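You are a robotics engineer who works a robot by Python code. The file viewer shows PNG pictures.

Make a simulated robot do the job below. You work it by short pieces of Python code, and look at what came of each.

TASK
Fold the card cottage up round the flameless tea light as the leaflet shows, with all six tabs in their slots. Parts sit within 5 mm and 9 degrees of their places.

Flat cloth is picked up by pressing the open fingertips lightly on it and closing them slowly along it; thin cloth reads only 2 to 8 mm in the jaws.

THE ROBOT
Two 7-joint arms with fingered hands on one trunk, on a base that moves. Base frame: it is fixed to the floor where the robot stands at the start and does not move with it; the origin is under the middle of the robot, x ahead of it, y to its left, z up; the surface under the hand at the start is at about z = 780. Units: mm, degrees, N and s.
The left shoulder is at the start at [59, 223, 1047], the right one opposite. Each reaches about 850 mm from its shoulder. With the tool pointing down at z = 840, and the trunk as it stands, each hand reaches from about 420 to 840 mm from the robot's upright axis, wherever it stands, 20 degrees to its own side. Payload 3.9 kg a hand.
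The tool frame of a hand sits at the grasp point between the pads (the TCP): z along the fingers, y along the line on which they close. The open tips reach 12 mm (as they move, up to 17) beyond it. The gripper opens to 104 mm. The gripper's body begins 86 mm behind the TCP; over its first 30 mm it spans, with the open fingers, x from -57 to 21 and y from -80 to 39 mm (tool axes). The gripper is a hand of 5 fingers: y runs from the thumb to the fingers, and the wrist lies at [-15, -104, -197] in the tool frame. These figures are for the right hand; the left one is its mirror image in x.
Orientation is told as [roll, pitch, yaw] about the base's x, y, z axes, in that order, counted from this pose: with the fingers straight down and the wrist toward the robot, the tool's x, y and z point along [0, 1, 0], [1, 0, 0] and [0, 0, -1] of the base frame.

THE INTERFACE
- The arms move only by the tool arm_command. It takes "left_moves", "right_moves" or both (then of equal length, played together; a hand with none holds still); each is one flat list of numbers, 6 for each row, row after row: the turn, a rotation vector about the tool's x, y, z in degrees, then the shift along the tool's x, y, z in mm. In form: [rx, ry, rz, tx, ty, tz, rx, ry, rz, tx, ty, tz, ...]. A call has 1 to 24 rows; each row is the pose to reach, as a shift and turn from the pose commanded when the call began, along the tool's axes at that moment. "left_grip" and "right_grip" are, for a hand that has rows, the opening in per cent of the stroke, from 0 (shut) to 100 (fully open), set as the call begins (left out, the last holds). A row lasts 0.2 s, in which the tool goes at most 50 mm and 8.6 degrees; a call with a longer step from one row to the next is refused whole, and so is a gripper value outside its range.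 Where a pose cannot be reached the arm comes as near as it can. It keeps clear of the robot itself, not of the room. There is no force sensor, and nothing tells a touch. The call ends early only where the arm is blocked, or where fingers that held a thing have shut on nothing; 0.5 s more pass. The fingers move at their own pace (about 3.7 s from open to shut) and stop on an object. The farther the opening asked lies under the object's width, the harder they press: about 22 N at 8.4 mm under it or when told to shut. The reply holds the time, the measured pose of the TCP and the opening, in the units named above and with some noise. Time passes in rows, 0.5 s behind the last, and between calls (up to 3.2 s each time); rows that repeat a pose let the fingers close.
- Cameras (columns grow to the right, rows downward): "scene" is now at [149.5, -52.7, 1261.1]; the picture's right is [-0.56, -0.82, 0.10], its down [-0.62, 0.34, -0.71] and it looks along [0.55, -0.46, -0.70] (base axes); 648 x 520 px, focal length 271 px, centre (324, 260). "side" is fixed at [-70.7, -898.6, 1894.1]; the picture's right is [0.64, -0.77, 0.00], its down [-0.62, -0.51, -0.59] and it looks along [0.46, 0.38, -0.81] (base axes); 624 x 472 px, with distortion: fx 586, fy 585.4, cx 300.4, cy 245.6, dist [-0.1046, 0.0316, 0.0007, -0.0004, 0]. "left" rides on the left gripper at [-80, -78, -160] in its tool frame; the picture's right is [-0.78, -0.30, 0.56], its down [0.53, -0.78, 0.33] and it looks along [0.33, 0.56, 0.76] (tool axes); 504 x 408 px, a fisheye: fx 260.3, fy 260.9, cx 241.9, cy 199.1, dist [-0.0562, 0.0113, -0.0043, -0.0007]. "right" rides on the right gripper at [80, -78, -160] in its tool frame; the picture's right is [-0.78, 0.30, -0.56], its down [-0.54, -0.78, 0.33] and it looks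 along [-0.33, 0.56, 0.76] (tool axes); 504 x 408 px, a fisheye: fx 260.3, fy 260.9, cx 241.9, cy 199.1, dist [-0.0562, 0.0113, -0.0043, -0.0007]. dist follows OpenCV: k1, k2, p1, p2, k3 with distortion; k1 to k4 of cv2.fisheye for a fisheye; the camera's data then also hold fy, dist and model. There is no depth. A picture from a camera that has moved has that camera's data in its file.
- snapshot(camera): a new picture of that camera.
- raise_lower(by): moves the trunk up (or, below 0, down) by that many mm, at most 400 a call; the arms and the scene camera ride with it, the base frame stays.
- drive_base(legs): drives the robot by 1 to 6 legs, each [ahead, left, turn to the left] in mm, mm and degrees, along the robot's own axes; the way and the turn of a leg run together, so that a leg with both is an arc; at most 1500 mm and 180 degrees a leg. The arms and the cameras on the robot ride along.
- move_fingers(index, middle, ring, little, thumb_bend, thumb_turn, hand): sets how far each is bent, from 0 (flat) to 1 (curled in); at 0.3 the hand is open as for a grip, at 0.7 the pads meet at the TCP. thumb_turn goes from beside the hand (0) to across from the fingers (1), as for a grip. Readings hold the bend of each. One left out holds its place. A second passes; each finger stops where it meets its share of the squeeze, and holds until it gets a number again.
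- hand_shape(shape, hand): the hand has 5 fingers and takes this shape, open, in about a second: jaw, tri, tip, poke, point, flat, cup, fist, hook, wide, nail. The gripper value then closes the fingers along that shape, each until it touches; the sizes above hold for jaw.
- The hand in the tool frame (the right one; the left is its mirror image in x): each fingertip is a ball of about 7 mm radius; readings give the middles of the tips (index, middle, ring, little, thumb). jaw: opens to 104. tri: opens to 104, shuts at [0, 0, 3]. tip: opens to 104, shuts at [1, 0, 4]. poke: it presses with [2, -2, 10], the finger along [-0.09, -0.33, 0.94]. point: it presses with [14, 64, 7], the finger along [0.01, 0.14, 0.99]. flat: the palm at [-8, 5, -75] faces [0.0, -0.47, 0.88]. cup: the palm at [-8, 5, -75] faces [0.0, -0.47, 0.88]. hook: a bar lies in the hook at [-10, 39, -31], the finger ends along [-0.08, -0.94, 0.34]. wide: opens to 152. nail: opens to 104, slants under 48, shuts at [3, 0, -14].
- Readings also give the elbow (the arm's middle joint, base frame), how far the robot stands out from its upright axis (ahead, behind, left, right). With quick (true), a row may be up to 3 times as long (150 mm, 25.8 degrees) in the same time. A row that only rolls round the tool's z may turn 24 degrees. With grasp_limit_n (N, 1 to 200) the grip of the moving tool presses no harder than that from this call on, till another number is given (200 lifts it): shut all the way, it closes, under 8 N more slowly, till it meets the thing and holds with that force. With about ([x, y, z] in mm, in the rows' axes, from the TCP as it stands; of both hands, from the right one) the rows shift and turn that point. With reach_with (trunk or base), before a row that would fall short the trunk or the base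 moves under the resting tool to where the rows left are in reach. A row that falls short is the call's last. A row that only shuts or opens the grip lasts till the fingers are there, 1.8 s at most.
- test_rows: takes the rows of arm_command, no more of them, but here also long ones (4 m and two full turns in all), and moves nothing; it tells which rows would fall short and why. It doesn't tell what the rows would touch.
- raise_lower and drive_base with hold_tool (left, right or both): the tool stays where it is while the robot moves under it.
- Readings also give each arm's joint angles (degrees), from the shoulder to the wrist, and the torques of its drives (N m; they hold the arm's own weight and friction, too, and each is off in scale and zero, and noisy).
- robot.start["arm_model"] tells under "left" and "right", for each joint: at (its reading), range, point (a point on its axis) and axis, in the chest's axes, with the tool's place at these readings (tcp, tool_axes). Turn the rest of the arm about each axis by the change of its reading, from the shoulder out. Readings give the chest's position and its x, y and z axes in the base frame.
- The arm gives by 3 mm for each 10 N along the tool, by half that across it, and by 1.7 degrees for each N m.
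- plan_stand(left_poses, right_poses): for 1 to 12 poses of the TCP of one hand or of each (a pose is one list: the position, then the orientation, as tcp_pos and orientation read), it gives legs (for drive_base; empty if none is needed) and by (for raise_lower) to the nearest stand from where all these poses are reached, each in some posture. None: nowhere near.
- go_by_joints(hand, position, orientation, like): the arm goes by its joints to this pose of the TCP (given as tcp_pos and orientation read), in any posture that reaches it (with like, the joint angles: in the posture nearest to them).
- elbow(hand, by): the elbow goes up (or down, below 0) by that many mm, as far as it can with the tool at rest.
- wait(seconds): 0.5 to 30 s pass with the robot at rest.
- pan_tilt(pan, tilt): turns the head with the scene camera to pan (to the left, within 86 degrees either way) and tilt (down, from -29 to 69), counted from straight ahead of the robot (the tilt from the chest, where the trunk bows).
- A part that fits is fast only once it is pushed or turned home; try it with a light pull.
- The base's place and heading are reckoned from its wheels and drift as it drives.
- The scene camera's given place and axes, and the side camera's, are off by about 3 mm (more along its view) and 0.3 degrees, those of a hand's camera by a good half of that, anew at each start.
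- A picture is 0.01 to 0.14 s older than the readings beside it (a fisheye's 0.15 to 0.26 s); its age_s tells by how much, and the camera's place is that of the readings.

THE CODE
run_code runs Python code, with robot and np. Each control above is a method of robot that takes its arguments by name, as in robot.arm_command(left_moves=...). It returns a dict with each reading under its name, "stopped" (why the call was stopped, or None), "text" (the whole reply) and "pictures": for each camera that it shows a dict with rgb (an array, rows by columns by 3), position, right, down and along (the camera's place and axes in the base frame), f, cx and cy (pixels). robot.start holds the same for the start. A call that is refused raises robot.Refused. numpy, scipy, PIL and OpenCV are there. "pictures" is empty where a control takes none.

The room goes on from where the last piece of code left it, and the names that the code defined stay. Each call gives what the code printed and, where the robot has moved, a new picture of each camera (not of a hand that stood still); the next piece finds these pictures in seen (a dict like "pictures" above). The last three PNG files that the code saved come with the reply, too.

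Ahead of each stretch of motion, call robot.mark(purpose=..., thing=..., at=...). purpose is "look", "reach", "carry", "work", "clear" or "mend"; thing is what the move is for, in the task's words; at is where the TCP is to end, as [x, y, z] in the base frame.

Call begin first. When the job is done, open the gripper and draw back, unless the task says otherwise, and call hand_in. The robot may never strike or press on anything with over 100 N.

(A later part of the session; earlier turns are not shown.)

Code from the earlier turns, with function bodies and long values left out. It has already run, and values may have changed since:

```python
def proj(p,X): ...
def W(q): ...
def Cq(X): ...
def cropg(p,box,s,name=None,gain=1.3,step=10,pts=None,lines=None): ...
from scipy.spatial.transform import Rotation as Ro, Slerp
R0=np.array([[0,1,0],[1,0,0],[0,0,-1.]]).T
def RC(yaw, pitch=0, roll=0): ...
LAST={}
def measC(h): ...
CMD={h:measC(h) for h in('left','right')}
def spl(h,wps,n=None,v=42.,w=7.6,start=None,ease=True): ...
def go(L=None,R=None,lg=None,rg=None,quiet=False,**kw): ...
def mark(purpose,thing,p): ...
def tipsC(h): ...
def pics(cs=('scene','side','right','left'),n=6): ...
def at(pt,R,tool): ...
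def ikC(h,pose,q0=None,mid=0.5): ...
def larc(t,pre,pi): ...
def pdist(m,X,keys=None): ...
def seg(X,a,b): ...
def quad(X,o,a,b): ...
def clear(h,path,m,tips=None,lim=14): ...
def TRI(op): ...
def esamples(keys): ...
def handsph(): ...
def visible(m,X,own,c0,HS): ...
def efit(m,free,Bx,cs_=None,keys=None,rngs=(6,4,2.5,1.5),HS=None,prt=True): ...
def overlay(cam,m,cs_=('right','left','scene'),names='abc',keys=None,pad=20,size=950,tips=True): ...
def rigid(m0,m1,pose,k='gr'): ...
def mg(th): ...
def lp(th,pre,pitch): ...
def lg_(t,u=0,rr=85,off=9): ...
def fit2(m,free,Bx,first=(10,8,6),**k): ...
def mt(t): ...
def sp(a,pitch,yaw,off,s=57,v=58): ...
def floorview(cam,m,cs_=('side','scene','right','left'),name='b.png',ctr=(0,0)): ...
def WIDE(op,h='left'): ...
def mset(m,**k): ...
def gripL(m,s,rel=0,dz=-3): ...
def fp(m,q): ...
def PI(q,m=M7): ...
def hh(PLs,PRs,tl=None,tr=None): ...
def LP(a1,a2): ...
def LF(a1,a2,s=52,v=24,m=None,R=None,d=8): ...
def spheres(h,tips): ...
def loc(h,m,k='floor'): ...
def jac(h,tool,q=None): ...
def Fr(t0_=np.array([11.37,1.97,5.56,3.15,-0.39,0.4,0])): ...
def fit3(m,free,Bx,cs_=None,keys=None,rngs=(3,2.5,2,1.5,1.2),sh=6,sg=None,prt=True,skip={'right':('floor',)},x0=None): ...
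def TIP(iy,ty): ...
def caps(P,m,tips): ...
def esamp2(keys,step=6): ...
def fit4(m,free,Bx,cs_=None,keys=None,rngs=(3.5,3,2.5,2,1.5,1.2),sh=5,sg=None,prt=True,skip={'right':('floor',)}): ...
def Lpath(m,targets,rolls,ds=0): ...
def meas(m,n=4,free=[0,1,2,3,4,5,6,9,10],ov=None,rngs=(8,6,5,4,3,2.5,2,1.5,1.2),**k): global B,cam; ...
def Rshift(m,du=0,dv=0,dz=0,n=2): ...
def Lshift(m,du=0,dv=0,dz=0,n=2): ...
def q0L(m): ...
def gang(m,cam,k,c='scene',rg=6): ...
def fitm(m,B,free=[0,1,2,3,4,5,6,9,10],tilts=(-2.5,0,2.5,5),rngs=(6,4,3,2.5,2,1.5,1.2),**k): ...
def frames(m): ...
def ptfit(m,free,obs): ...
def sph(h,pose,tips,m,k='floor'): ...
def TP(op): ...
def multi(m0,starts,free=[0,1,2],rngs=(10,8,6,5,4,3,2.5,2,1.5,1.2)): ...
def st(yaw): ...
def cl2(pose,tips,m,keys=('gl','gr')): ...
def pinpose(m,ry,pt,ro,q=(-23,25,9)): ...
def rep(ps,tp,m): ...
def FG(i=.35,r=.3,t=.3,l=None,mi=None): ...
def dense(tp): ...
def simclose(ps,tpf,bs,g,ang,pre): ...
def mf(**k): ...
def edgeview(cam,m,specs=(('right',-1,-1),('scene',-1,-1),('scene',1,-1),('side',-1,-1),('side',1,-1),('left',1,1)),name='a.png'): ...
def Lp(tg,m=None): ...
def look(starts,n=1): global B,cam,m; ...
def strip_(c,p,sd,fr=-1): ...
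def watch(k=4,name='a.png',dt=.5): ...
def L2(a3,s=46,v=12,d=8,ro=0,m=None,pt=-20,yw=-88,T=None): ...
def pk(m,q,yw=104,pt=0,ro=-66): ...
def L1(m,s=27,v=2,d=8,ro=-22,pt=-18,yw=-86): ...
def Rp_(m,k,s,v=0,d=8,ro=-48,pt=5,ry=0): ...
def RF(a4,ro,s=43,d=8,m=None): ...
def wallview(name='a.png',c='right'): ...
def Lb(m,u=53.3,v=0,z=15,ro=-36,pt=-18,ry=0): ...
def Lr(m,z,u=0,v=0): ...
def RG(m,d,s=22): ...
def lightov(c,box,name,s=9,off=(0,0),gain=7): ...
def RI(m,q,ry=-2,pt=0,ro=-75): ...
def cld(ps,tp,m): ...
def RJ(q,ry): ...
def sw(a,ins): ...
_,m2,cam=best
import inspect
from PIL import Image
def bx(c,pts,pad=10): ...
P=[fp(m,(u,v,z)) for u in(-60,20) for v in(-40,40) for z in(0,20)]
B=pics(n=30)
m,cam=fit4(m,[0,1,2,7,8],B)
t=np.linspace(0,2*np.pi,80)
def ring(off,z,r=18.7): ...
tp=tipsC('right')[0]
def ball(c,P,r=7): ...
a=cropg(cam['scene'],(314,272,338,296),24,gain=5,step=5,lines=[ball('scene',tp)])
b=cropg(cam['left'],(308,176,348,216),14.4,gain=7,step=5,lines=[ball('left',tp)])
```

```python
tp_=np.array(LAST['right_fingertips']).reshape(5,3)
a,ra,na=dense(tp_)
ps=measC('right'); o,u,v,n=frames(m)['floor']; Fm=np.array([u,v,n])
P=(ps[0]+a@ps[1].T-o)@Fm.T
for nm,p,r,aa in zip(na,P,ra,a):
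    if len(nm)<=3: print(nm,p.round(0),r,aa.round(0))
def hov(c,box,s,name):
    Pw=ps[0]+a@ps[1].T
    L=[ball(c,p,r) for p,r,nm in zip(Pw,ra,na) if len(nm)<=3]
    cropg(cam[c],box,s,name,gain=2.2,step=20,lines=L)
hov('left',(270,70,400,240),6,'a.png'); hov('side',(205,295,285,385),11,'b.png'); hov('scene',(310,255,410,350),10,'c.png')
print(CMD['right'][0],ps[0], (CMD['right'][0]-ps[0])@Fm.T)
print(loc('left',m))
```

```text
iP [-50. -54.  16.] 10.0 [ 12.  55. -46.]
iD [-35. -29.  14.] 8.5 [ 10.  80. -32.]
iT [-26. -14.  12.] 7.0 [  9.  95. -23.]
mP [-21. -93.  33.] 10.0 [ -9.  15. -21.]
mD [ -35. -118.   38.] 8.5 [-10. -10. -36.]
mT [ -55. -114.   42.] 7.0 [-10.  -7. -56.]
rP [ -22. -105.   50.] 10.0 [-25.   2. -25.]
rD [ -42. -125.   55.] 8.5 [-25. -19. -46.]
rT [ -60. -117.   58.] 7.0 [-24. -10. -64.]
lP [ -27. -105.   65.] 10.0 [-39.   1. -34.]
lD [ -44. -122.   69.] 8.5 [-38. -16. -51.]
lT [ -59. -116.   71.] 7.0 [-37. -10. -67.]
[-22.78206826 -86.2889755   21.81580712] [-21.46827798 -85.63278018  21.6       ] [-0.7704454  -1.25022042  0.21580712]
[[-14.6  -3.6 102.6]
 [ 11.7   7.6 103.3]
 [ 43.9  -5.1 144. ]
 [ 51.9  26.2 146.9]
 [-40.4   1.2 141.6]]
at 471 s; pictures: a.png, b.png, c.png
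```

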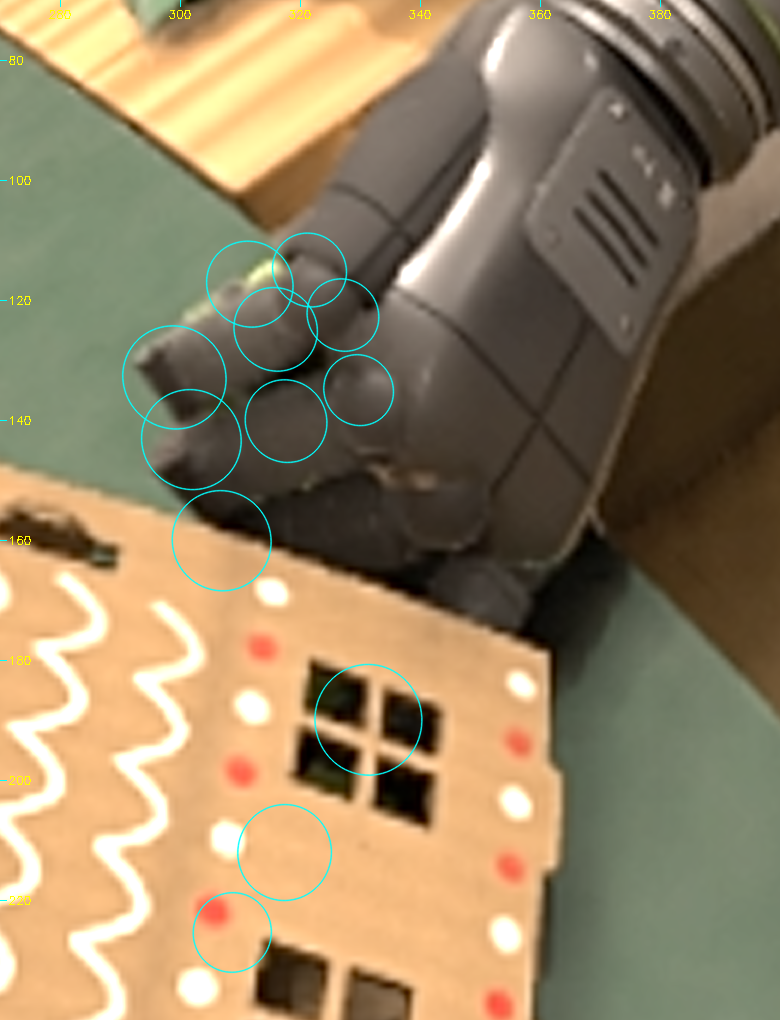

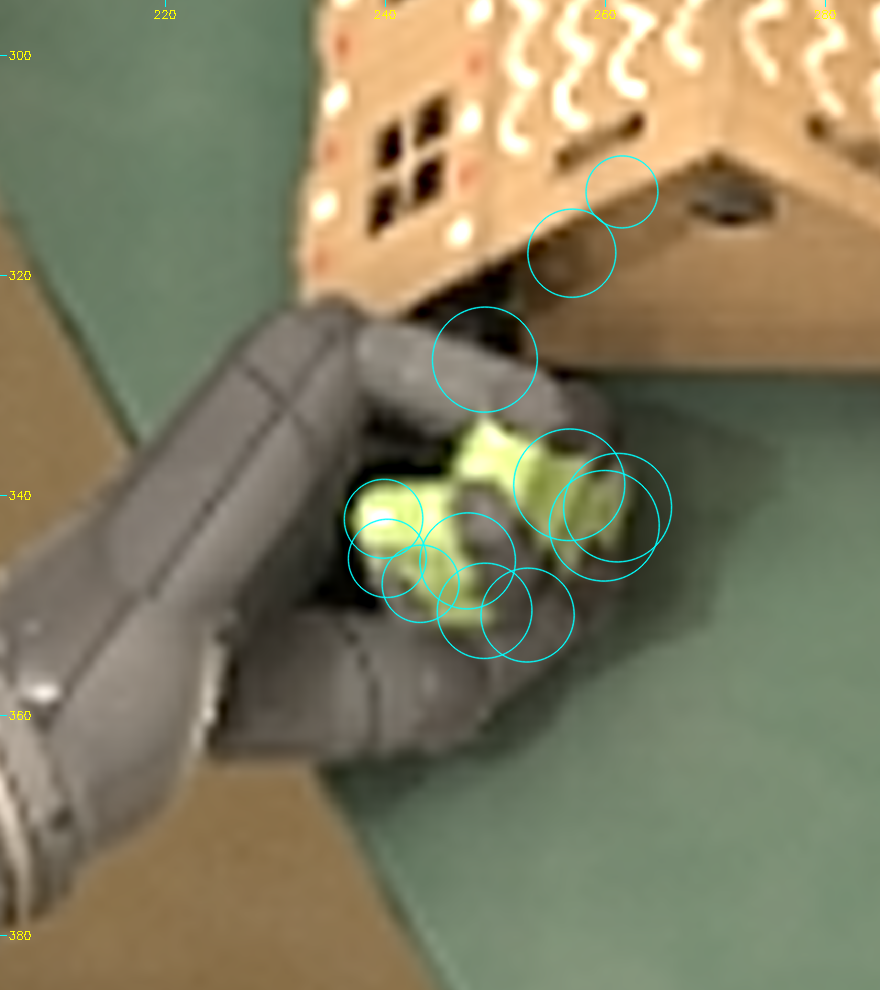

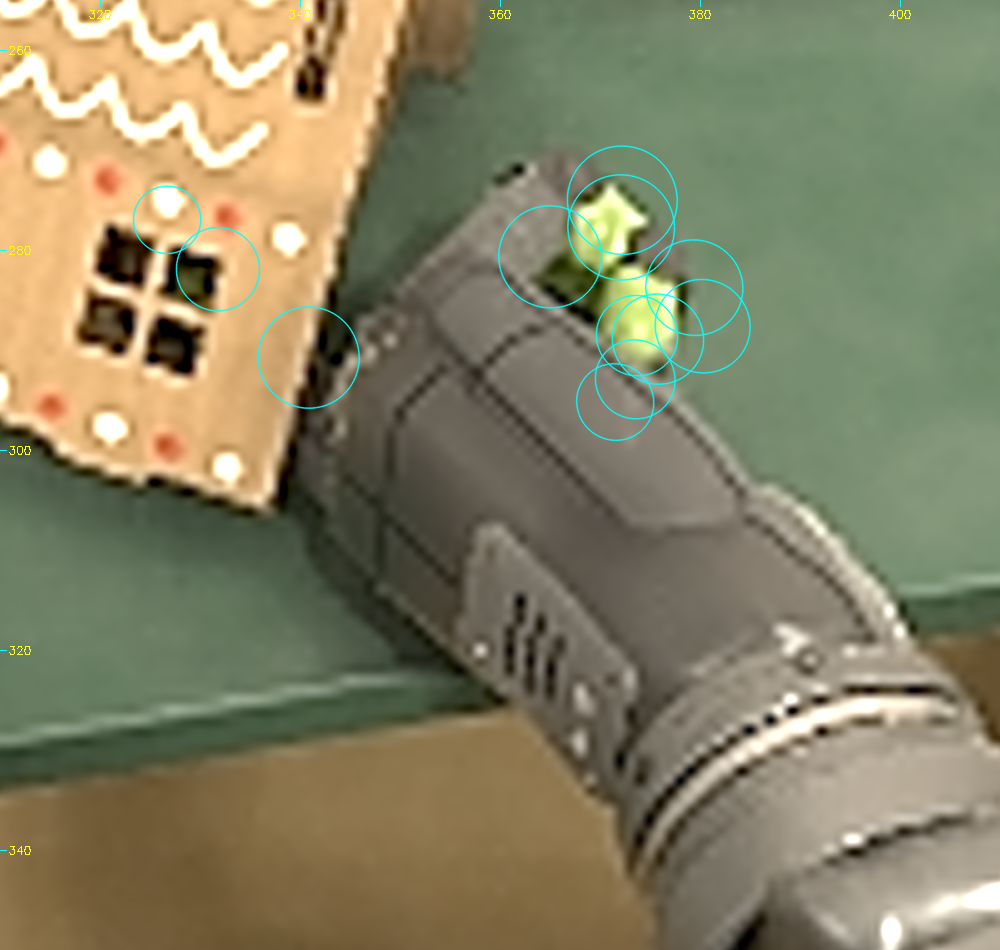

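```python
print({k:v for k,v in LAST.items() if k not in('pictures','text')})
print([ (j['range']) for j in robot.start['arm_model']['right']['joints']] if 'joints' in robot.start['arm_model']['right'] else robot.start['arm_model']['right'])
def RI2(m,q,rel,pt=2.5,ro=-78): return at(fp(m,q),RC(m[2]+rel,pt,ro),TI)
TI=tp_[0].copy()
print(Ro.from_matrix(CMD['right'][1]@R0.T).as_euler('xyz',degrees=True),Ro.from_matrix(CMD['left'][1]@R0.T).as_euler('xyz',degrees=True))
for q,rel in(((-26,-14,12.5),90),((-31,-8,12.5),99),((-32,2,12.5),104),((-25.3,2.5,12.5),99),((-25.3,2.5,12.5),102),((-44,-25,12.5),104),((-58,-70,14),104)):
    p=RI2(m,q,rel); th=(p[0]+p[1]@tp_[4]-o)@Fm.T
    print(q,rel,cld(p,tp_,m),th.round(0),(p[0]+p[1]@[80,-78,-160]).round(0))
```

```text
{'stopped': None, 'time': 470.5, 'left_tcp_pos': [417.6, -394.7, 868.6], 'left_orientation': [0.2, -20.0, -112.9], 'left_opening': 33.3, 'left_shape': 'fingers', 'left_bend': [0.33, 0.32, 0.0, 0.0, 0.73, 0.24], 'left_fingertips': [[-17.1, 54.9, 4.0], [11.3, 57.9, 4.4], [33.4, 96.9, -24.6], [55.6, 75.8, -35.3], [-37.2, 52.6, -38.4]], 'left_joint angles': [87.8, 48.3, -78.0, 96.3, 120.3, -48.3, -47.2], 'left_joint torques': [11.19, 1.98, 3.82, 2.47, -0.21, -0.26, 0.09], 'left_elbow': [419.7, 47.9, 1002.8], 'right_tcp_pos': [306.8, -511.7, 801.6], 'right_orientation': [-78.1, 2.5, 38.1], 'right_opening': 50.1, 'right_shape': 'fingers', 'right_bend': [0.0, 1.0, 1.0, 1.0, 1.0, 0.87], 'right_fingertips': [[8.9, 94.6, -22.9], [-10.1, -6.9, -56.5], [-24.5, -10.5, -64.2], [-37.1, -9.6, -66.6], [17.8, 30.6, -25.8]], 'right_joint angles': [66.2, 38.4, -96.8, 128.7, -28.0, -74.8, 6.7], 'right_joint torques': [10.6, 0.48, 5.35, 4.28, -1.1, -0.22, 0.02], 'right_elbow': [-55.6, -679.0, 895.0], 'trunk travel left (down, up)': [-171.0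, 220.0], 'robot x, y, heading': [-66.6, -178.2, -32.8], 'stands out': [595.0, 425.0, 528.0, 476.0], 'chest position': [-50.5, -192.4, 1053.8], 'chest axes': [[0.8289, -0.5321, -0.1725], [0.5401, 0.8416, -0.0006], [0.1455, -0.0927, 0.985]], 'head pan, tilt': [3.1, 40.1], "left joints allow a turn about the tool's z of": [140.0, -30.0], "right joints allow a turn about the tool's z of": [180.0, -180.0], 'right hand out of reach, approached as far as the arm can': 'row 4 (row 4: joint 1, 2 at its end (1 is at the shoulder); short by 8.0 mm and 0.0 degrees)', 'stopped in row 4 (right hand)': 'the held thing left the tool; the commanded pose is now the measured one'}
{'at': [56.52, 128.18, -27.84, 124.2, 116.65, -58.74, 13.72], 'range': [[-66.0, 170.0], [-23.0, 147.0], [-147.0, 147.0], [2.0, 144.0], [-164.0, 164.0], [-115.0, 115.0], [-172.0, 172.0]], 'point': [[39.1, -151.2, 0.8], [39.1, -220.7, 1.0], [-11.7, -297.9, 34.6], [-114.1, -483.7, 123.9], [-22.2, -480.3, 159.8], [172.4, -438.5, 211.5], [212.6, -438.6, 173.9]], 'axis': [[-0.0004, -1.0, 0.0022], [-0.551, -0.0016, -0.8345], [-0.5161, -0.7852, 0.3423], [-0.3225, 0.5483, 0.7716], [0.9464, 0.2033, 0.251], [0.1618, -0.9709, 0.1763], [0.73, -0.0024, -0.6834]], 'slides': [False, False, False, False, False, False, False], 'tcp': [309.2, -424.1, 35.0], 'tool_axes': [[0.0003, 1.0, -0.0032], [0.9851, 0.0003, 0.1717], [0.1717, -0.0032, -0.9851]]}
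[-78.           2.5         57.90082593] [  0.   -19.3  -92.77]
(-26, -14, 12.5) 90 {'floor': (4.3, 'iD'), 'gr': (-7.0, 'iD0.25'), 'r2': (27.0, 'rP0.25'), 'front': (11.7, 'iP0.50')} [-31. -78.   7.] [-211.  -62.  -20.]
(-31, -8, 12.5) 99 {'floor': (4.3, 'iD'), 'gr': (-8.0, 'iD0.25'), 'r2': (23.7, 'rP0.25'), 'front': (13.7, 'iP0.50')} [-26. -72.   7.] [-198.  -88.  -20.]
(-32, 2, 12.5) 104 {'floor': (4.3, 'iD'), 'gr': (-7.1, 'iP'), 'r2': (15.6, 'rP0.25'), 'front': (14.1, 'iP0.50')} [-21. -62.   7.] [-184.  -96.  -20.]
(-25.3, 2.5, 12.5) 99 {'floor': (4.3, 'iD'), 'gr': (-6.1, 'iP'), 'r2': (14.1, 'rP0.25'), 'front': (14.1, 'iP0.25')} [-20. -62.   7.] [-188.  -82.  -20.]
(-25.3, 2.5, 12.5) 102 {'floor': (4.3, 'iD'), 'gr': (-6.9, 'iP'), 'r2': (15.8, 'rP0.25'), 'front': (16.2, 'rP0.25')} [-17. -61.   7.] [-182.  -92.  -20.]
(-44, -25, 12.5) 104 {'floor': (4.3, 'iD'), 'gr': (-2.4, 'iD'), 'r2': (36.1, 'iD0.25'), 'front': (13.0, 'iD0.25')} [-33. -89.   7.] [-208. -113.  -20.]
(-58, -70, 14) 104 {'floor': (20.7, 'iT'), 'gr': (21.0, 'iT'), 'r2': (42.0, 'iT'), 'front': (17.1, 'iT')} [ -47. -134.    9.] [-244. -144.  -18.]
at 471 s; pictures: none, as the robot has not moved
```

```python
for q,rel in(((-31,-7,12.5),93),((-31.5,2,12.5),99),((-25.3,2.5,12.5),96),((-46,-25,12.5),98),((-62,-72,15),98)):
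    p=RI2(m,q,rel); qq,e,el=ikC('right',p)
    print(q,rel,cld(p,tp_,m),np.round(qq),np.round(e,1),el.round(0))
print()
for yw in(-32,-20,-10):
    mm=mset(m,yaw=yw)
    for q,ro in(((-110,-45,25),-48),((-95,0,18),-60),((-66,0,9.5),-62),((-54,0,9.5),-62)):
        p=pk(mm,q,90+yw,3,ro); qq,e,el=ikC('right',p); cpos=p[0]+p[1]@[80,-78,-160]
        oo,uu,vv,nn=frames(mm)['floor']
        print(yw,q,ro,np.round(qq),np.round(e,1),el.round(0),'cam',cpos.round(0),((cpos-oo)@np.array([uu,vv,nn]).T).round(0))
print()
for rel in(0,-10,-20,-40):
  for pt in(-15,0):
    o1,u1,v1,n1=frames(m)['r1']; p=at(o1+20*u1-8*n1,RC(m[2]+rel,pt,0),(11,59,4)); qq,e,el=ikC('left',p); print(rel,pt,np.round(qq),np.round(e,1),el.round(0))
print(robot.start['arm_model']['left']['range'])
```

```text
(-31, -7, 12.5) 93 {'floor': (4.3, 'iD'), 'gr': (-3.4, 'iD0.25'), 'r2': (21.7, 'rP0.25'), 'front': (7.6, 'iP0.50')} [ 64.  39. -94. 128. -27. -70.   5.] 0.0 [[-462.  -64.  268.]
 [-477. -132.  268.]
 [-430. -206.  224.]
 [-308. -367.  113.]
 [-274. -276.   95.]
 [-233.  -75.   83.]
 [-180.  -67.   73.]]
(-31.5, 2, 12.5) 99 {'floor': (4.3, 'iD'), 'gr': (-3.9, 'iP'), 'r2': (13.8, 'rP0.25'), 'front': (10.0, 'iP0.50')} [ 67.  41. -95. 126. -26. -60.   6.] 0.0 [[-462.  -64.  268.]
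 [-477. -132.  268.]
 [-431. -209.  228.]
 [-310. -377.  127.]
 [-270. -289.  105.]
 [-218.  -91.   83.]
 [-166.  -78.   73.]]
(-25.3, 2.5, 12.5) 96 {'floor': (4.3, 'iD'), 'gr': (-4.9, 'iP'), 'r2': (12.5, 'rP0.25'), 'front': (10.9, 'iP0.25')} [ 66.  40. -94. 126. -26. -64.   6.] 0.0 [[-462.  -64.  268.]
 [-477. -132.  268.]
 [-429. -207.  227.]
 [-305. -370.  121.]
 [-267. -281.  101.]
 [-218.  -82.   83.]
 [-165.  -71.   73.]]
(-46, -25, 12.5) 98 {'floor': (4.3, 'iD'), 'gr': (1.1, 'iD'), 'r2': (37.5, 'iD0.25'), 'front': (7.9, 'iP')} [ 65.  45. -96. 131. -29. -62.   6.] 0.0 [[-462.  -64.  268.]
 [-477. -132.  268.]
 [-437. -213.  229.]
 [-331. -390.  127.]
 [-294. -301.  105.]
 [-246. -102.   83.]
 [-194.  -90.   73.]]
(-62, -72, 15) 98 {'floor': (23.3, 'iT'), 'gr': (24.9, 'iT'), 'r2': (42.7, 'iT'), 'front': (15.1, 'iT')} [ 62.  55. -97. 138. -35. -61.   8.] 0.0 [[-462.  -64.  268.]
 [-477. -132.  268.]
 [-451. -220.  234.]
 [-376. -417.  142.]
 [-338. -331.  115.]
 [-285. -134.   86.]
 [-232. -121.   75.]]

-32 (-110, -45, 25) -48 [ 67.  18. -83. 133.   8. -95.   8.] 0.0 [[-462.  -64.  268.]
 [-477. -132.  268.]
 [-408. -179.  217.]
 [-235. -273.   98.]
 [-227. -177.  118.]
 [-248.   18.  180.]
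 [-204.   28.  149.]] cam [-267.   54.   81.] [-283. -120.   80.]
-32 (-95, 0, 18) -60 [ 63.  11. -87. 123.  -8. -93.   1.] 0.0 [[-462.  -64.  268.]
 [-477. -132.  268.]
 [-407. -168.  210.]
 [-234. -234.   73.]
 [-223. -137.   87.]
 [-236.   61.  141.]
 [-187.   68.  118.]] cam [-237.   86.   37.] [-275.  -77.   36.]
-32 (-66, 0, 9.5) -62 [ 64.  14. -87. 120.  -9. -87.   2.] 0.0 [[-462.  -64.  268.]
 [-477. -132.  268.]
 [-407. -173.  212.]
 [-235. -251.   81.]
 [-217. -154.   88.]
 [-215.   48.  127.]
 [-165.   55.  105.]] cam [-213.   70.   23.] [-246.  -77.   22.]
-32 (-54, 0, 9.5) -62 [ 65.  16. -87. 119.  -7. -85.   2.] 0.0 [[-462.  -64.  268.]
 [-477. -132.  268.]
 [-407. -175.  214.]
 [-234. -257.   87.]
 [-213. -161.   92.]
 [-204.   42.  127.]
 [-155.   48.  105.]] cam [-203.   64.   23.] [-234.  -77.   22.]
-20 (-110, -45, 25) -48 [ 74.  32. -87. 138.  16. -76.   5.] 0.0 [[-462.  -64.  268.]
 [-477. -132.  268.]
 [-415. -199.  232.]
 [-258. -342.  143.]
 [-241. -245.  149.]
 [-244.  -41.  180.]
 [-203.  -23.  149.]] cam [-270.  -11.   81.] [-283. -120.   80.]
-20 (-95, 0, 18) -60 [ 68.  23. -91. 131.  -2. -78.   1.] 0.0 [[-462.  -64.  268.]
 [-477. -132.  268.]
 [-410. -186.  221.]
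 [-244. -297.  107.]
 [-232. -199.  111.]
 [-241.    4.  141.]
 [-194.   21.  118.]] cam [-248.   27.   37.] [-275.  -77.   36.]
-20 (-66, 0, 9.5) -62 [ 69.  25. -91. 126.  -4. -72.   2.] 0.0 [[-462.  -64.  268.]
 [-477. -132.  268.]
 [-411. -189.  223.]
 [-247. -306.  112.]
 [-226. -210.  110.]
 [-218.   -5.  127.]
 [-170.   12.  105.]] cam [-221.   17.   23.] [-246.  -77.   22.]
-20 (-54, 0, 9.5) -62 [ 70.  25. -91. 125.  -3. -70.   2.] 0.0 [[-462.  -64.  268.]
 [-477. -132.  268.]
 [-411. -190.  224.]
 [-246. -310.  118.]
 [-221. -214.  114.]
 [-206.   -9.  127.]
 [-159.    8.  105.]] cam [-210.   13.   23.] [-234.  -77.   22.]
-10 (-110, -45, 25) -48 [ 81.  43. -92. 138.  22. -57.  -1.] 0.0 [[-462.  -64.  268.]
 [-477. -132.  268.]
 [-425. -212.  245.]
 [-288. -387.  184.]
 [-257. -293.  178.]
 [-231.  -89.  180.]
 [-194.  -64.  149.]] cam [-262.  -64.   81.] [-283. -120.   80.]
-10 (-95, 0, 18) -60 [ 74.  33. -94. 134.   1. -62.   0.] 0.0 [[-462.  -64.  268.]
 [-477. -132.  268.]
 [-417. -201.  232.]
 [-263. -346.  142.]
 [-242. -250.  136.]
 [-236.  -44.  141.]
 [-193.  -20.  118.]] cam [-247.  -23.   37.] [-275.  -77.   36.]
-10 (-66, 0, 9.5) -62 [ 75.  33. -95. 128.  -1. -57.   1.] 0.0 [[-462.  -64.  268.]
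 [-477. -132.  268.]
 [-416. -201.  233.]
 [-262. -347.  145.]
 [-234. -253.  133.]
 [-212.  -49.  127.]
 [-168.  -24.  105.]] cam [-219.  -28.   23.] [-246.  -77.   22.]
-10 (-54, 0, 9.5) -62 [ 76.  33. -95. 126.   0. -55.   1.] 0.0 [[-462.  -64.  268.]
 [-477. -132.  268.]
 [-416. -201.  234.]
 [-260. -347.  149.]
 [-229. -255.  136.]
 [-200.  -51.  127.]
 [-156.  -26.  105.]] cam [-207.  -30.   23.] [-234.  -77.   22.]

0 -15 [ 72.  30. -66. 123.  27. -85.  59.] 0.0 [[-395.  236.  267.]
 [-379.  303.  267.]
 [-295.  334.  226.]
 [ -91.  387.  134.]
 [ -85.  293.  163.]
 [-110.  102.  235.]
 [ -73.   79.  201.]]
0 0 [ 93.  29. -79. 113.  54. -82.  63.] 0.0 [[-395.  236.  267.]
 [-379.  303.  267.]
 [-286.  331.  257.]
 [ -61.  377.  236.]
 [ -51.  280.  250.]
 [ -71.   78.  284.]
 [ -42.   60.  240.]]
-10 -15 [ 70.  35. -63. 122.  35. -74.  48.] 0.0 [[-395.  236.  267.]
 [-379.  303.  267.]
 [-299.  343.  227.]
 [-101.  417.  136.]
 [ -84.  324.  164.]
 [ -88.  131.  235.]
 [ -55.  102.  201.]]
-10 0 [ 93.  33. -78. 112.  59. -75.  51.] 0.0 [[-395.  236.  267.]
 [-379.  303.  267.]
 [-288.  338.  256.]
 [ -67.  399.  235.]
 [ -49.  303.  250.]
 [ -53.  100.  284.]
 [ -28.   78.  240.]]
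-20 -15 [ 72.  40. -63. 119.  46. -63.  36.] 0.0 [[-395.  236.  267.]
 [-379.  303.  267.]
 [-301.  350.  231.]
 [-106.  443.  151.]
 [ -78.  351.  174.]
 [ -60.  156.  235.]
 [ -34.  122.  201.]]
-20 0 [ 94.  36. -79. 110.  66. -68.  37.] 0.0 [[-395.  236.  267.]
 [-379.  303.  267.]
 [-290.  343.  258.]
 [ -72.  416.  241.]
 [ -46.  322.  254.]
 [ -32.  119.  284.]
 [ -11.   93.  240.]]
-40 -15 [ 86.  47. -78. 108.  80. -43.   2.] 0.0 [[-395.  236.  267.]
 [-379.  303.  267.]
 [-300.  359.  250.]
 [-103.  471.  212.]
 [ -56.  385.  218.]
 [   4.  189.  235.]
 [  18.  148.  201.]]
-40 0 [ 99.  39. -85. 102.  87. -57.   4.] 0.0 [[-395.  236.  267.]
 [-379.  303.  267.]
 [-291.  347.  265.]
 [ -77.  431.  263.]
 [ -33.  343.  269.]
 [  19.  145.  284.]
 [  29.  113.  240.]]
[[-66.0, 170.0], [-23.0, 147.0], [-147.0, 147.0], [2.0, 144.0], [-164.0, 164.0], [-115.0, 115.0], [-172.0, 172.0]]
at 471 s; pictures: none, as the robot has not moved
```

```python
M70=m.copy()
T0=np.array(LAST['right_joint torques'])
w1=RI2(m,(-31,-7,12.5),93); w2=RI2(m,(-31.5,1.5,12.5),99); w3=RI2(m,(-26.5,2.5,12.5),96.5)
mark('mend','flameless tea light',w3[0])
go(R=spl('right',[w1,w2,w3],n=9),quiet=True)
print(Fr(T0),LAST['right_fingertips'],LAST['right_bend'])
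B=pics(n=8); m,cam=fit4(m,[0,1,2,7,8],B,rngs=(6,5,4,3,2.5,2,1.5,1.2))
print(loc('right',m)); print(loc('left',m))
overlay(cam,m,cs_=('left','side','right'),names='abc',pad=50)
```

```text
right err [ 0.5 -0.5 -1.4] [ 0.1 -0.5  0.7]
[-5.9 -3.3  1.1] [[9.6, 97.5, -25.6], [-10.1, -6.9, -56.5], [-24.5, -10.5, -64.2], [-37.1, -9.6, -66.6], [18.0, 30.8, -26.6]] [0.0, 1.0, 1.0, 1.0, 1.0, 0.87]
fit [37.0, 6.1, -33.5, 89.5, 89.5, 90.0, 45.0, 88.8, 7.7, 0.0, 0.0, 0.0] sd [0.87 0.81 0.12 0.22 0.41] {'scene': 117, 'side': 137, 'right': 55, 'left': 130} med 0.2
[[ -29.7    3.3   11.2]
 [ -39.9 -102.9   40.7]
 [ -44.  -106.6   56.5]
 [ -44.1 -105.2   69.3]
 [ -22.1  -63.3    5.7]]
[[-14.3  -3.4 101.9]
 [ 10.3   9.7 102.2]
 [ 44.7  -4.  144. ]
 [ 51.8  27.5 146.8]
 [-39.6  -0.2 141.8]]
at 473 s; pictures: scene, right, side, a.png, b.png, c.png
```

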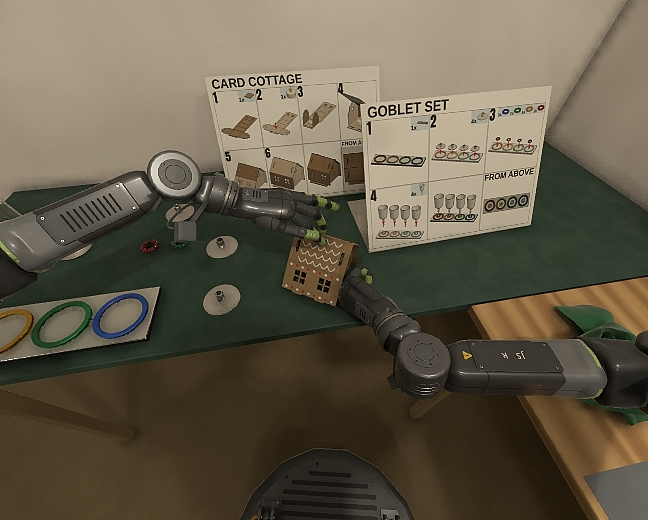

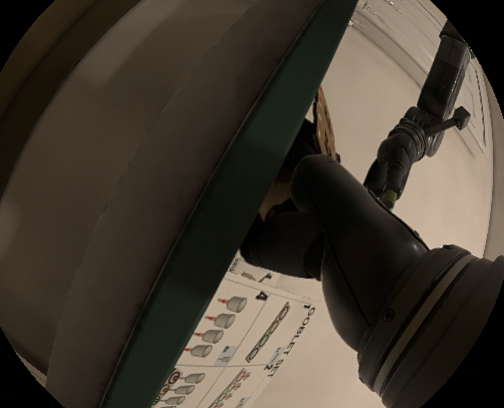

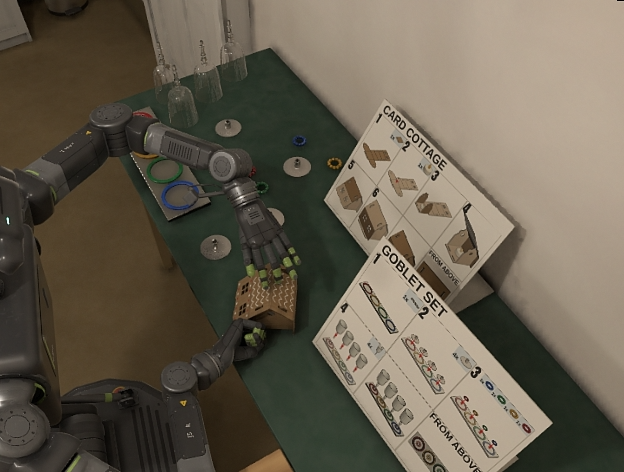

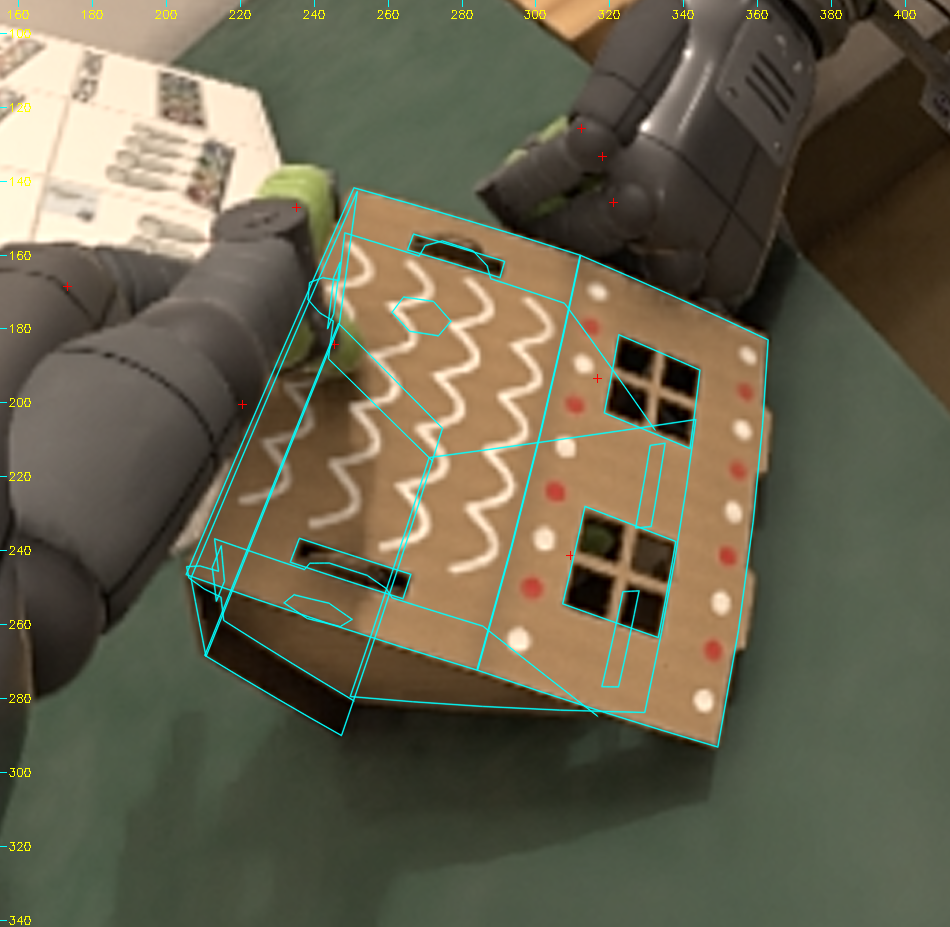

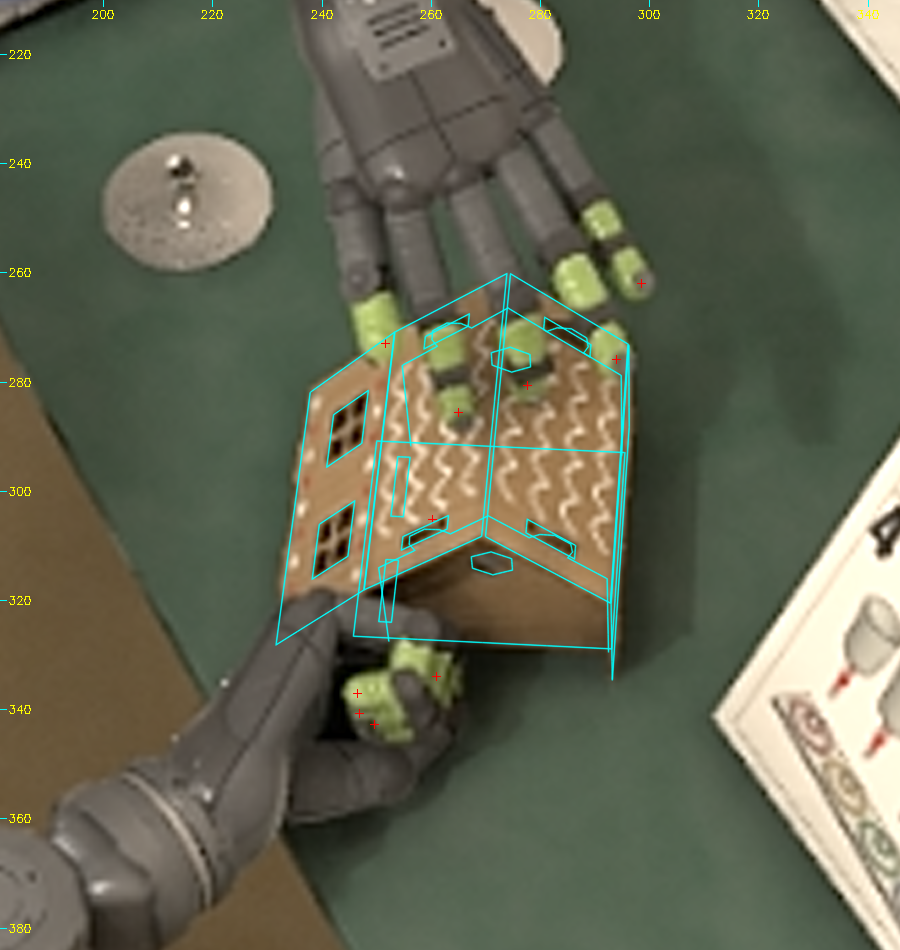

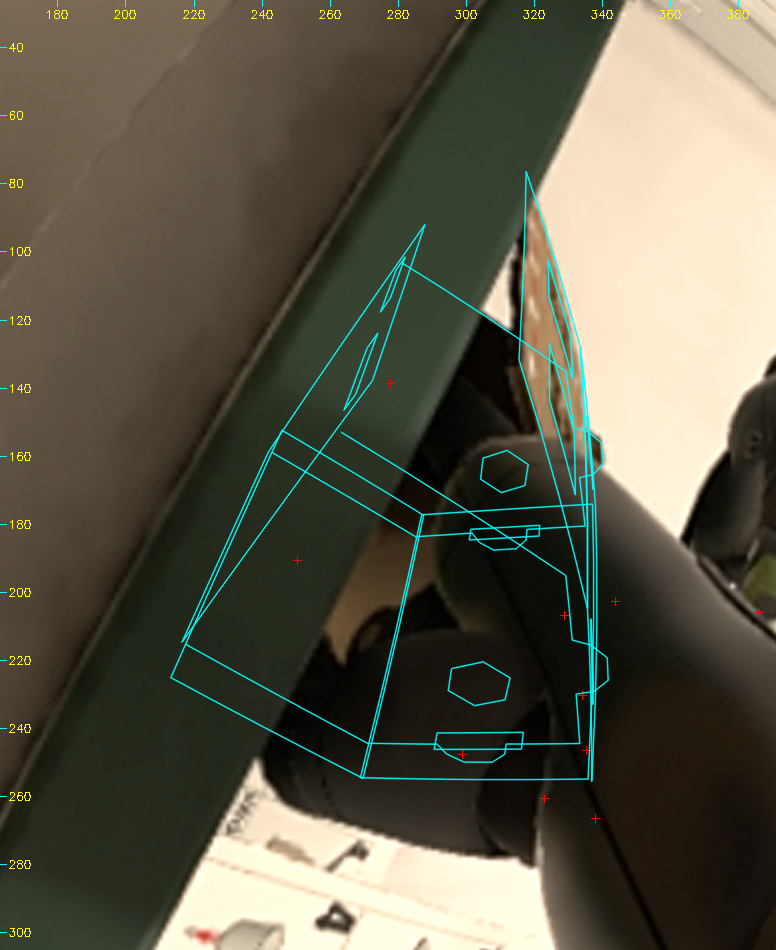

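```python
B=pics(n=30); m,cam=fit4(m,[0,1,2,7,8],B)
def fing(c):
    tp_=np.array(LAST['right_fingertips']); a,ra,na=dense(tp_); ps=measC('right'); Pw=ps[0]+a@ps[1].T
    return [ball(c,p,r) for p,r,nm in zip(Pw,ra,na) if nm in('iP','iD','iT')]
a=cropg(cam['left'],(298,220,342,266),13,gain=8,step=5); b=cropg(cam['left'],(298,220,342,266),13,gain=8,step=5,lines=fing('left')+[ring((0,0),1)])
Image.fromarray(np.hstack([a,b])).save('a.png')
a=cropg(cam['scene'],(308,266,336,296),20,gain=6,step=5); b=cropg(cam['scene'],(308,266,336,296),20,gain=6,step=5,lines=fing('scene')+[ring((0,0),1)])
Image.fromarray(np.hstack([a,b])).save('b.png')
a=cropg(cam['right'],(265,100,335,180),8,gain=8,step=10); b=cropg(cam['right'],(265,100,335,180),8,gain=8,step=10,lines=fing('right'))
Image.fromarray(np.hstack([a,b])).save('c.png')
print(cam['side']['rgbf'][308:318,264:280].mean(2).round(0).astype(int))
```

```text
fit [36.9, 6.1, -33.5, 89.5, 89.5, 90.0, 45.0, 88.9, 7.5, 0.0, 0.0, 0.0] sd [0.87 0.81 0.13 0.22 0.41] {'scene': 118, 'side': 137, 'right': 55, 'left': 129} med 0.2
[[86 86 88 93 84 68 75 81 83 83 81 79 75 77 69 55]
 [89 91 87 73 40 33 46 64 84 86 85 82 79 75 71 68]
 [90 67 40 35 29 25 27 26 39 65 84 86 83 77 73 72]
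 [37 25 25 31 36 34 32 32 40 42 46 67 75 78 75 73]
 [23 28 32 30 38 45 42 38 40 43 44 46 46 62 70 75]
 [25 29 32 24 23 33 42 43 39 36 40 55 51 46 47 55]
 [30 30 31 29 20 11 22 36 45 45 39 52 53 55 51 45]
 [27 30 30 36 45 42 40 29 44 51 50 53 53 55 55 55]
 [24 30 35 41 48 51 53 54 53 52 52 52 51 55 56 54]
 [26 34 42 46 47 51 52 51 52 52 50 53 53 53 52 50]]
at 473 s; pictures: a.png, b.png, c.png
```

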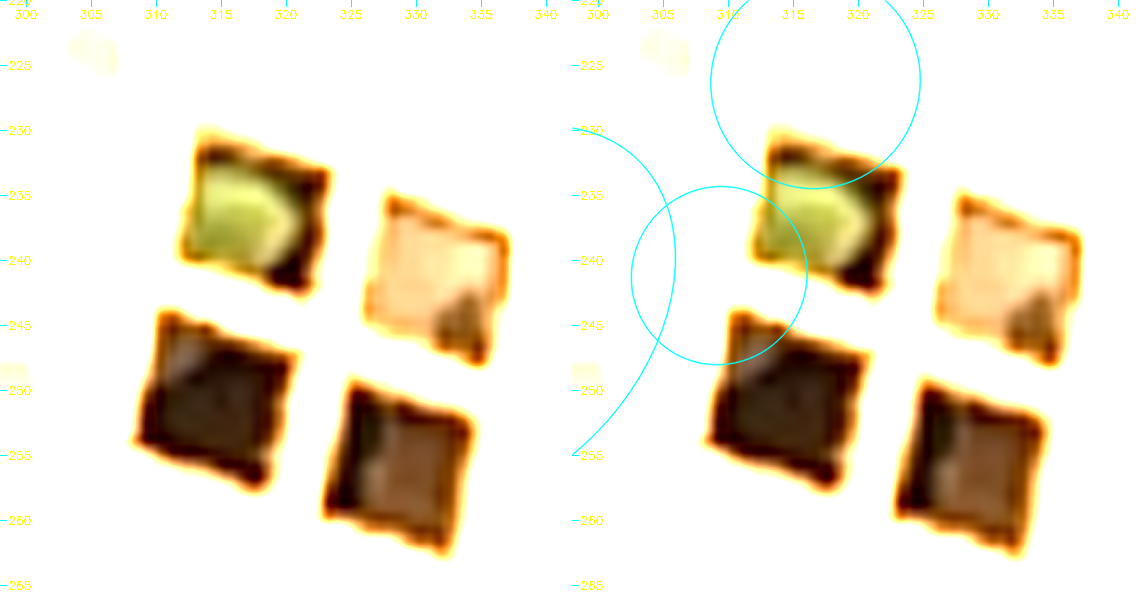

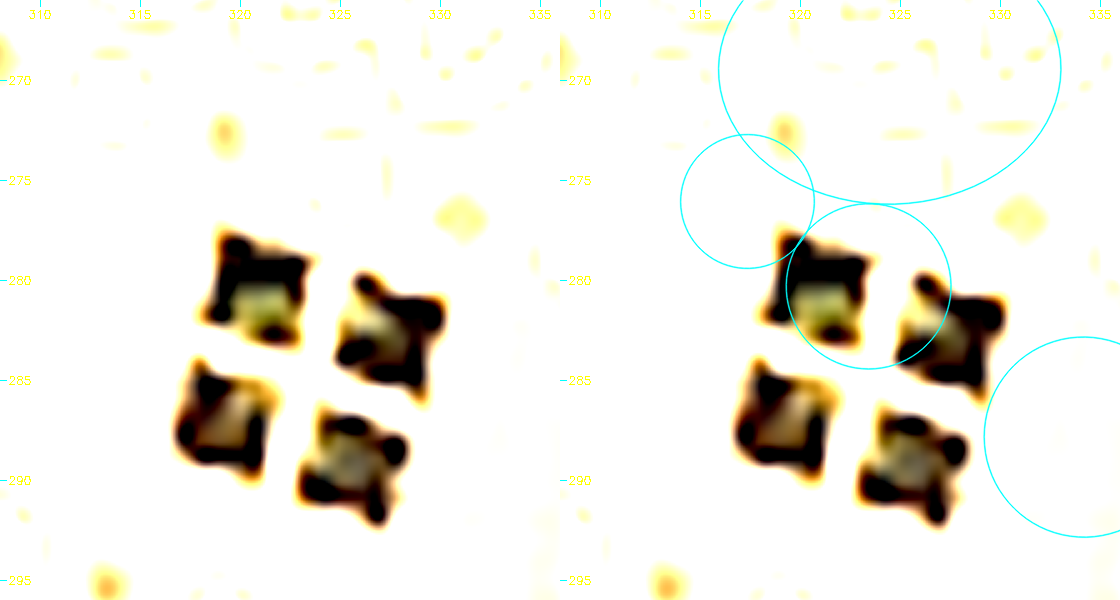

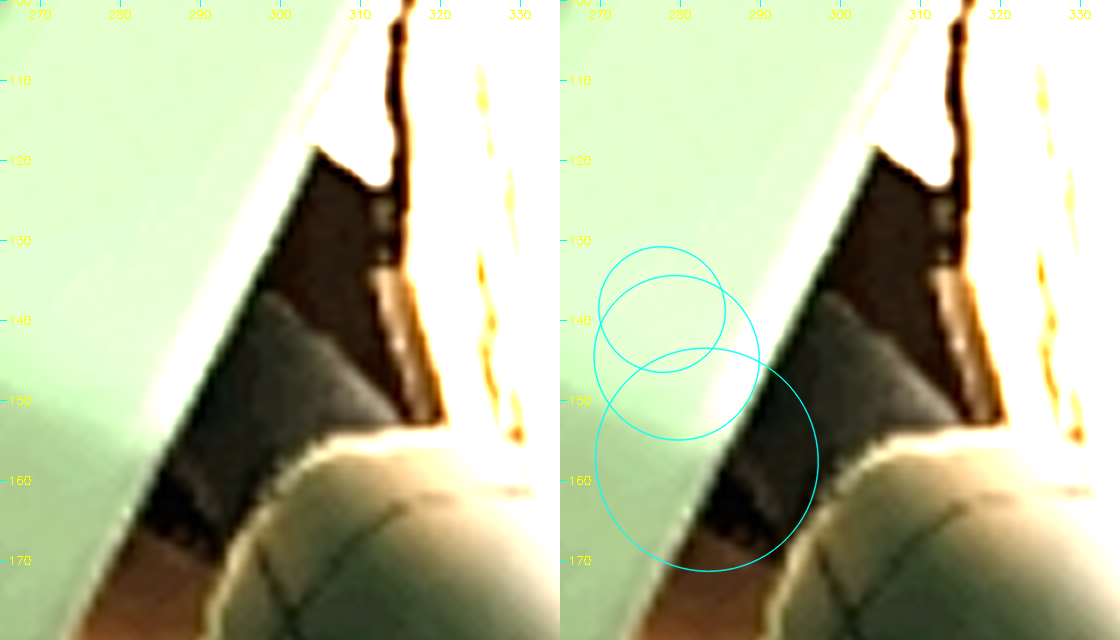

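```python
o,u,v,n=frames(m)['floor']; Fm=np.array([u,v,n])
def swing(a,du=0,dv=0,dz=0,piv=(-52,-45,12)):
    E=fp(m,piv); Rr=Ro.from_euler('z',a,degrees=True).as_matrix(); p,R_=CMD['right']
    return (E+Rr@(p-E)+du*u+dv*v+np.array([0,0,dz]),Rr@R_)
w4=swing(-2.5,1.0,0.3,1.0)
mark('mend','flameless tea light',w4[0])
go(R=spl('right',[w4],n=3),quiet=True)
print(Fr(T0),LAST['right_fingertips'],LAST['right_bend'])
B=pics(n=14); m,cam=fit4(m,[0,1,2,7,8],B)
print(loc('right',m))
a=cropg(cam['left'],(298,220,342,266),13,gain=8,step=5); b=cropg(cam['left'],(298,220,342,266),13,gain=8,step=5,lines=fing('left')+[ring((0,0),1)])
Image.fromarray(np.hstack([a,b])).save('a.png')
```

```text
right err [-0.1  1.7 -2.3] [ 0.1 -0.4  0.6]
[-4.1 -3.5  0.9] [[9.7, 97.2, -27.6], [-9.9, -7.2, -57.9], [-24.5, -10.5, -64.2], [-37.1, -9.6, -66.6], [18.0, 30.8, -26.6]] [0.0, 1.0, 1.0, 1.0, 1.0, 0.87]
fit [37.6, 5.5, -34.8, 89.5, 89.5, 90.0, 45.0, 89.0, 6.6, 0.0, 0.0, 0.0] sd [0.86 0.8  0.12 0.23 0.42] {'scene': 124, 'side': 125, 'right': 60, 'left': 132} med 0.2
[[ -31.     3.    11.7]
 [ -42.8 -102.8   41. ]
 [ -45.7 -105.9   56.7]
 [ -45.7 -104.5   69.5]
 [ -22.9  -63.1    5.9]]
at 474 s; pictures: scene, side, a.png
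```

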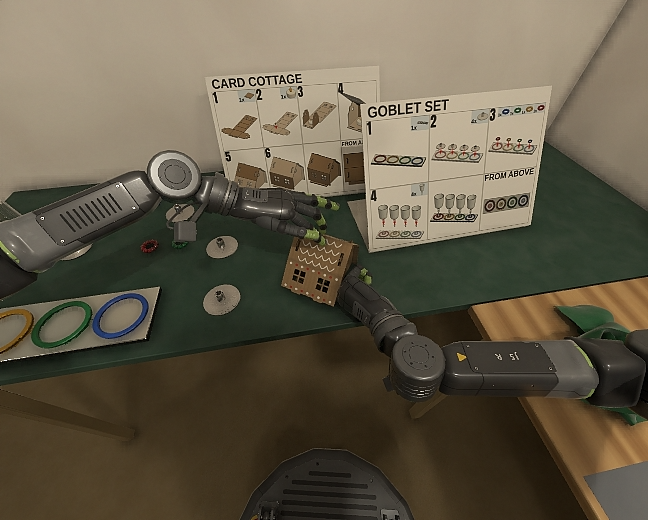

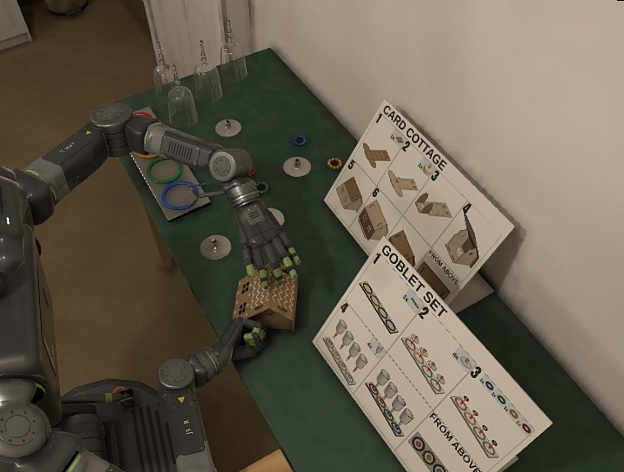

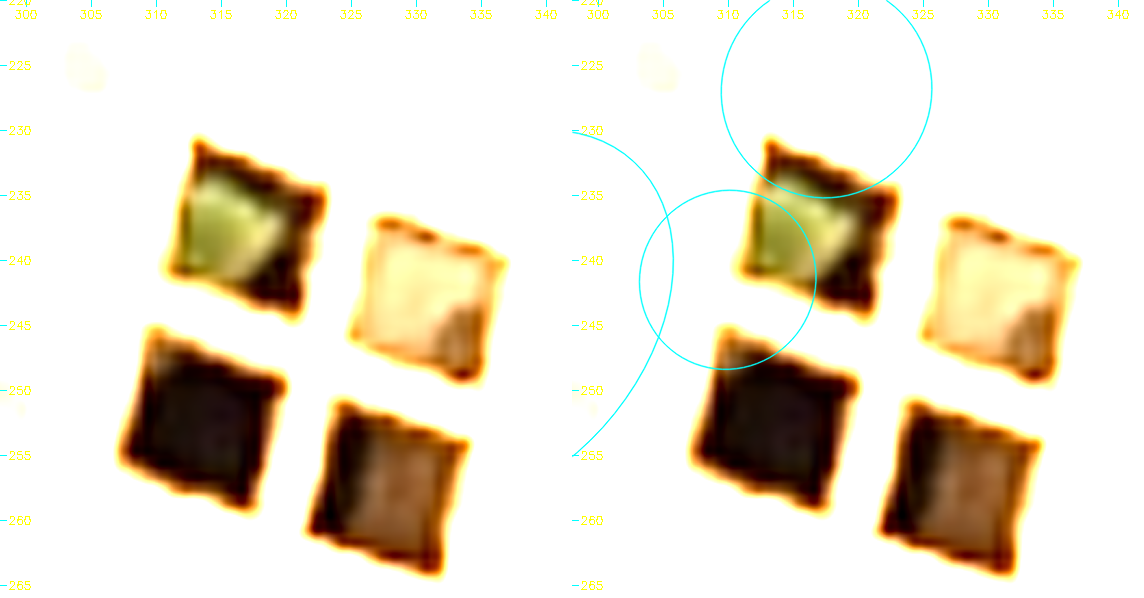

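```python
mark('mend','flameless tea light',CMD['right'][0])
mf(index=0.045)
B=pics(n=14); m,cam=fit4(m,[0,1,2,7,8],B)
print(loc('right',m))
a=cropg(cam['left'],(298,220,342,266),13,gain=8,step=5); b=cropg(cam['left'],(298,220,342,266),13,gain=8,step=5,lines=fing('left')+[ring((0,0),1)])
Image.fromarray(np.hstack([a,b])).save('a.png')
```

```text
[0.01, 1.0, 1.0, 1.0, 1.0, 0.87] [[14.9, 95.2, -22.8], [-9.9, -7.2, -57.9], [-24.5, -10.5, -64.2], [-37.1, -9.6, -66.6], [18.1, 31.3, -26.6]] [-2.8 -2.4  1.1]
fit [37.8, 5.6, -35.4, 89.5, 89.5, 90.0, 45.0, 89.0, 8.2, 0.0, 0.0, 0.0] sd [0.87 0.8  0.12 0.23 0.42] {'scene': 119, 'side': 127, 'right': 60, 'left': 127} med 0.2
[[ -26.5    1.7    7. ]
 [ -41.4 -102.7   41.9]
 [ -44.2 -105.9   57.5]
 [ -44.2 -104.6   70.3]
 [ -22.   -62.3    6.8]]
at 475 s; pictures: scene, side, a.png
```

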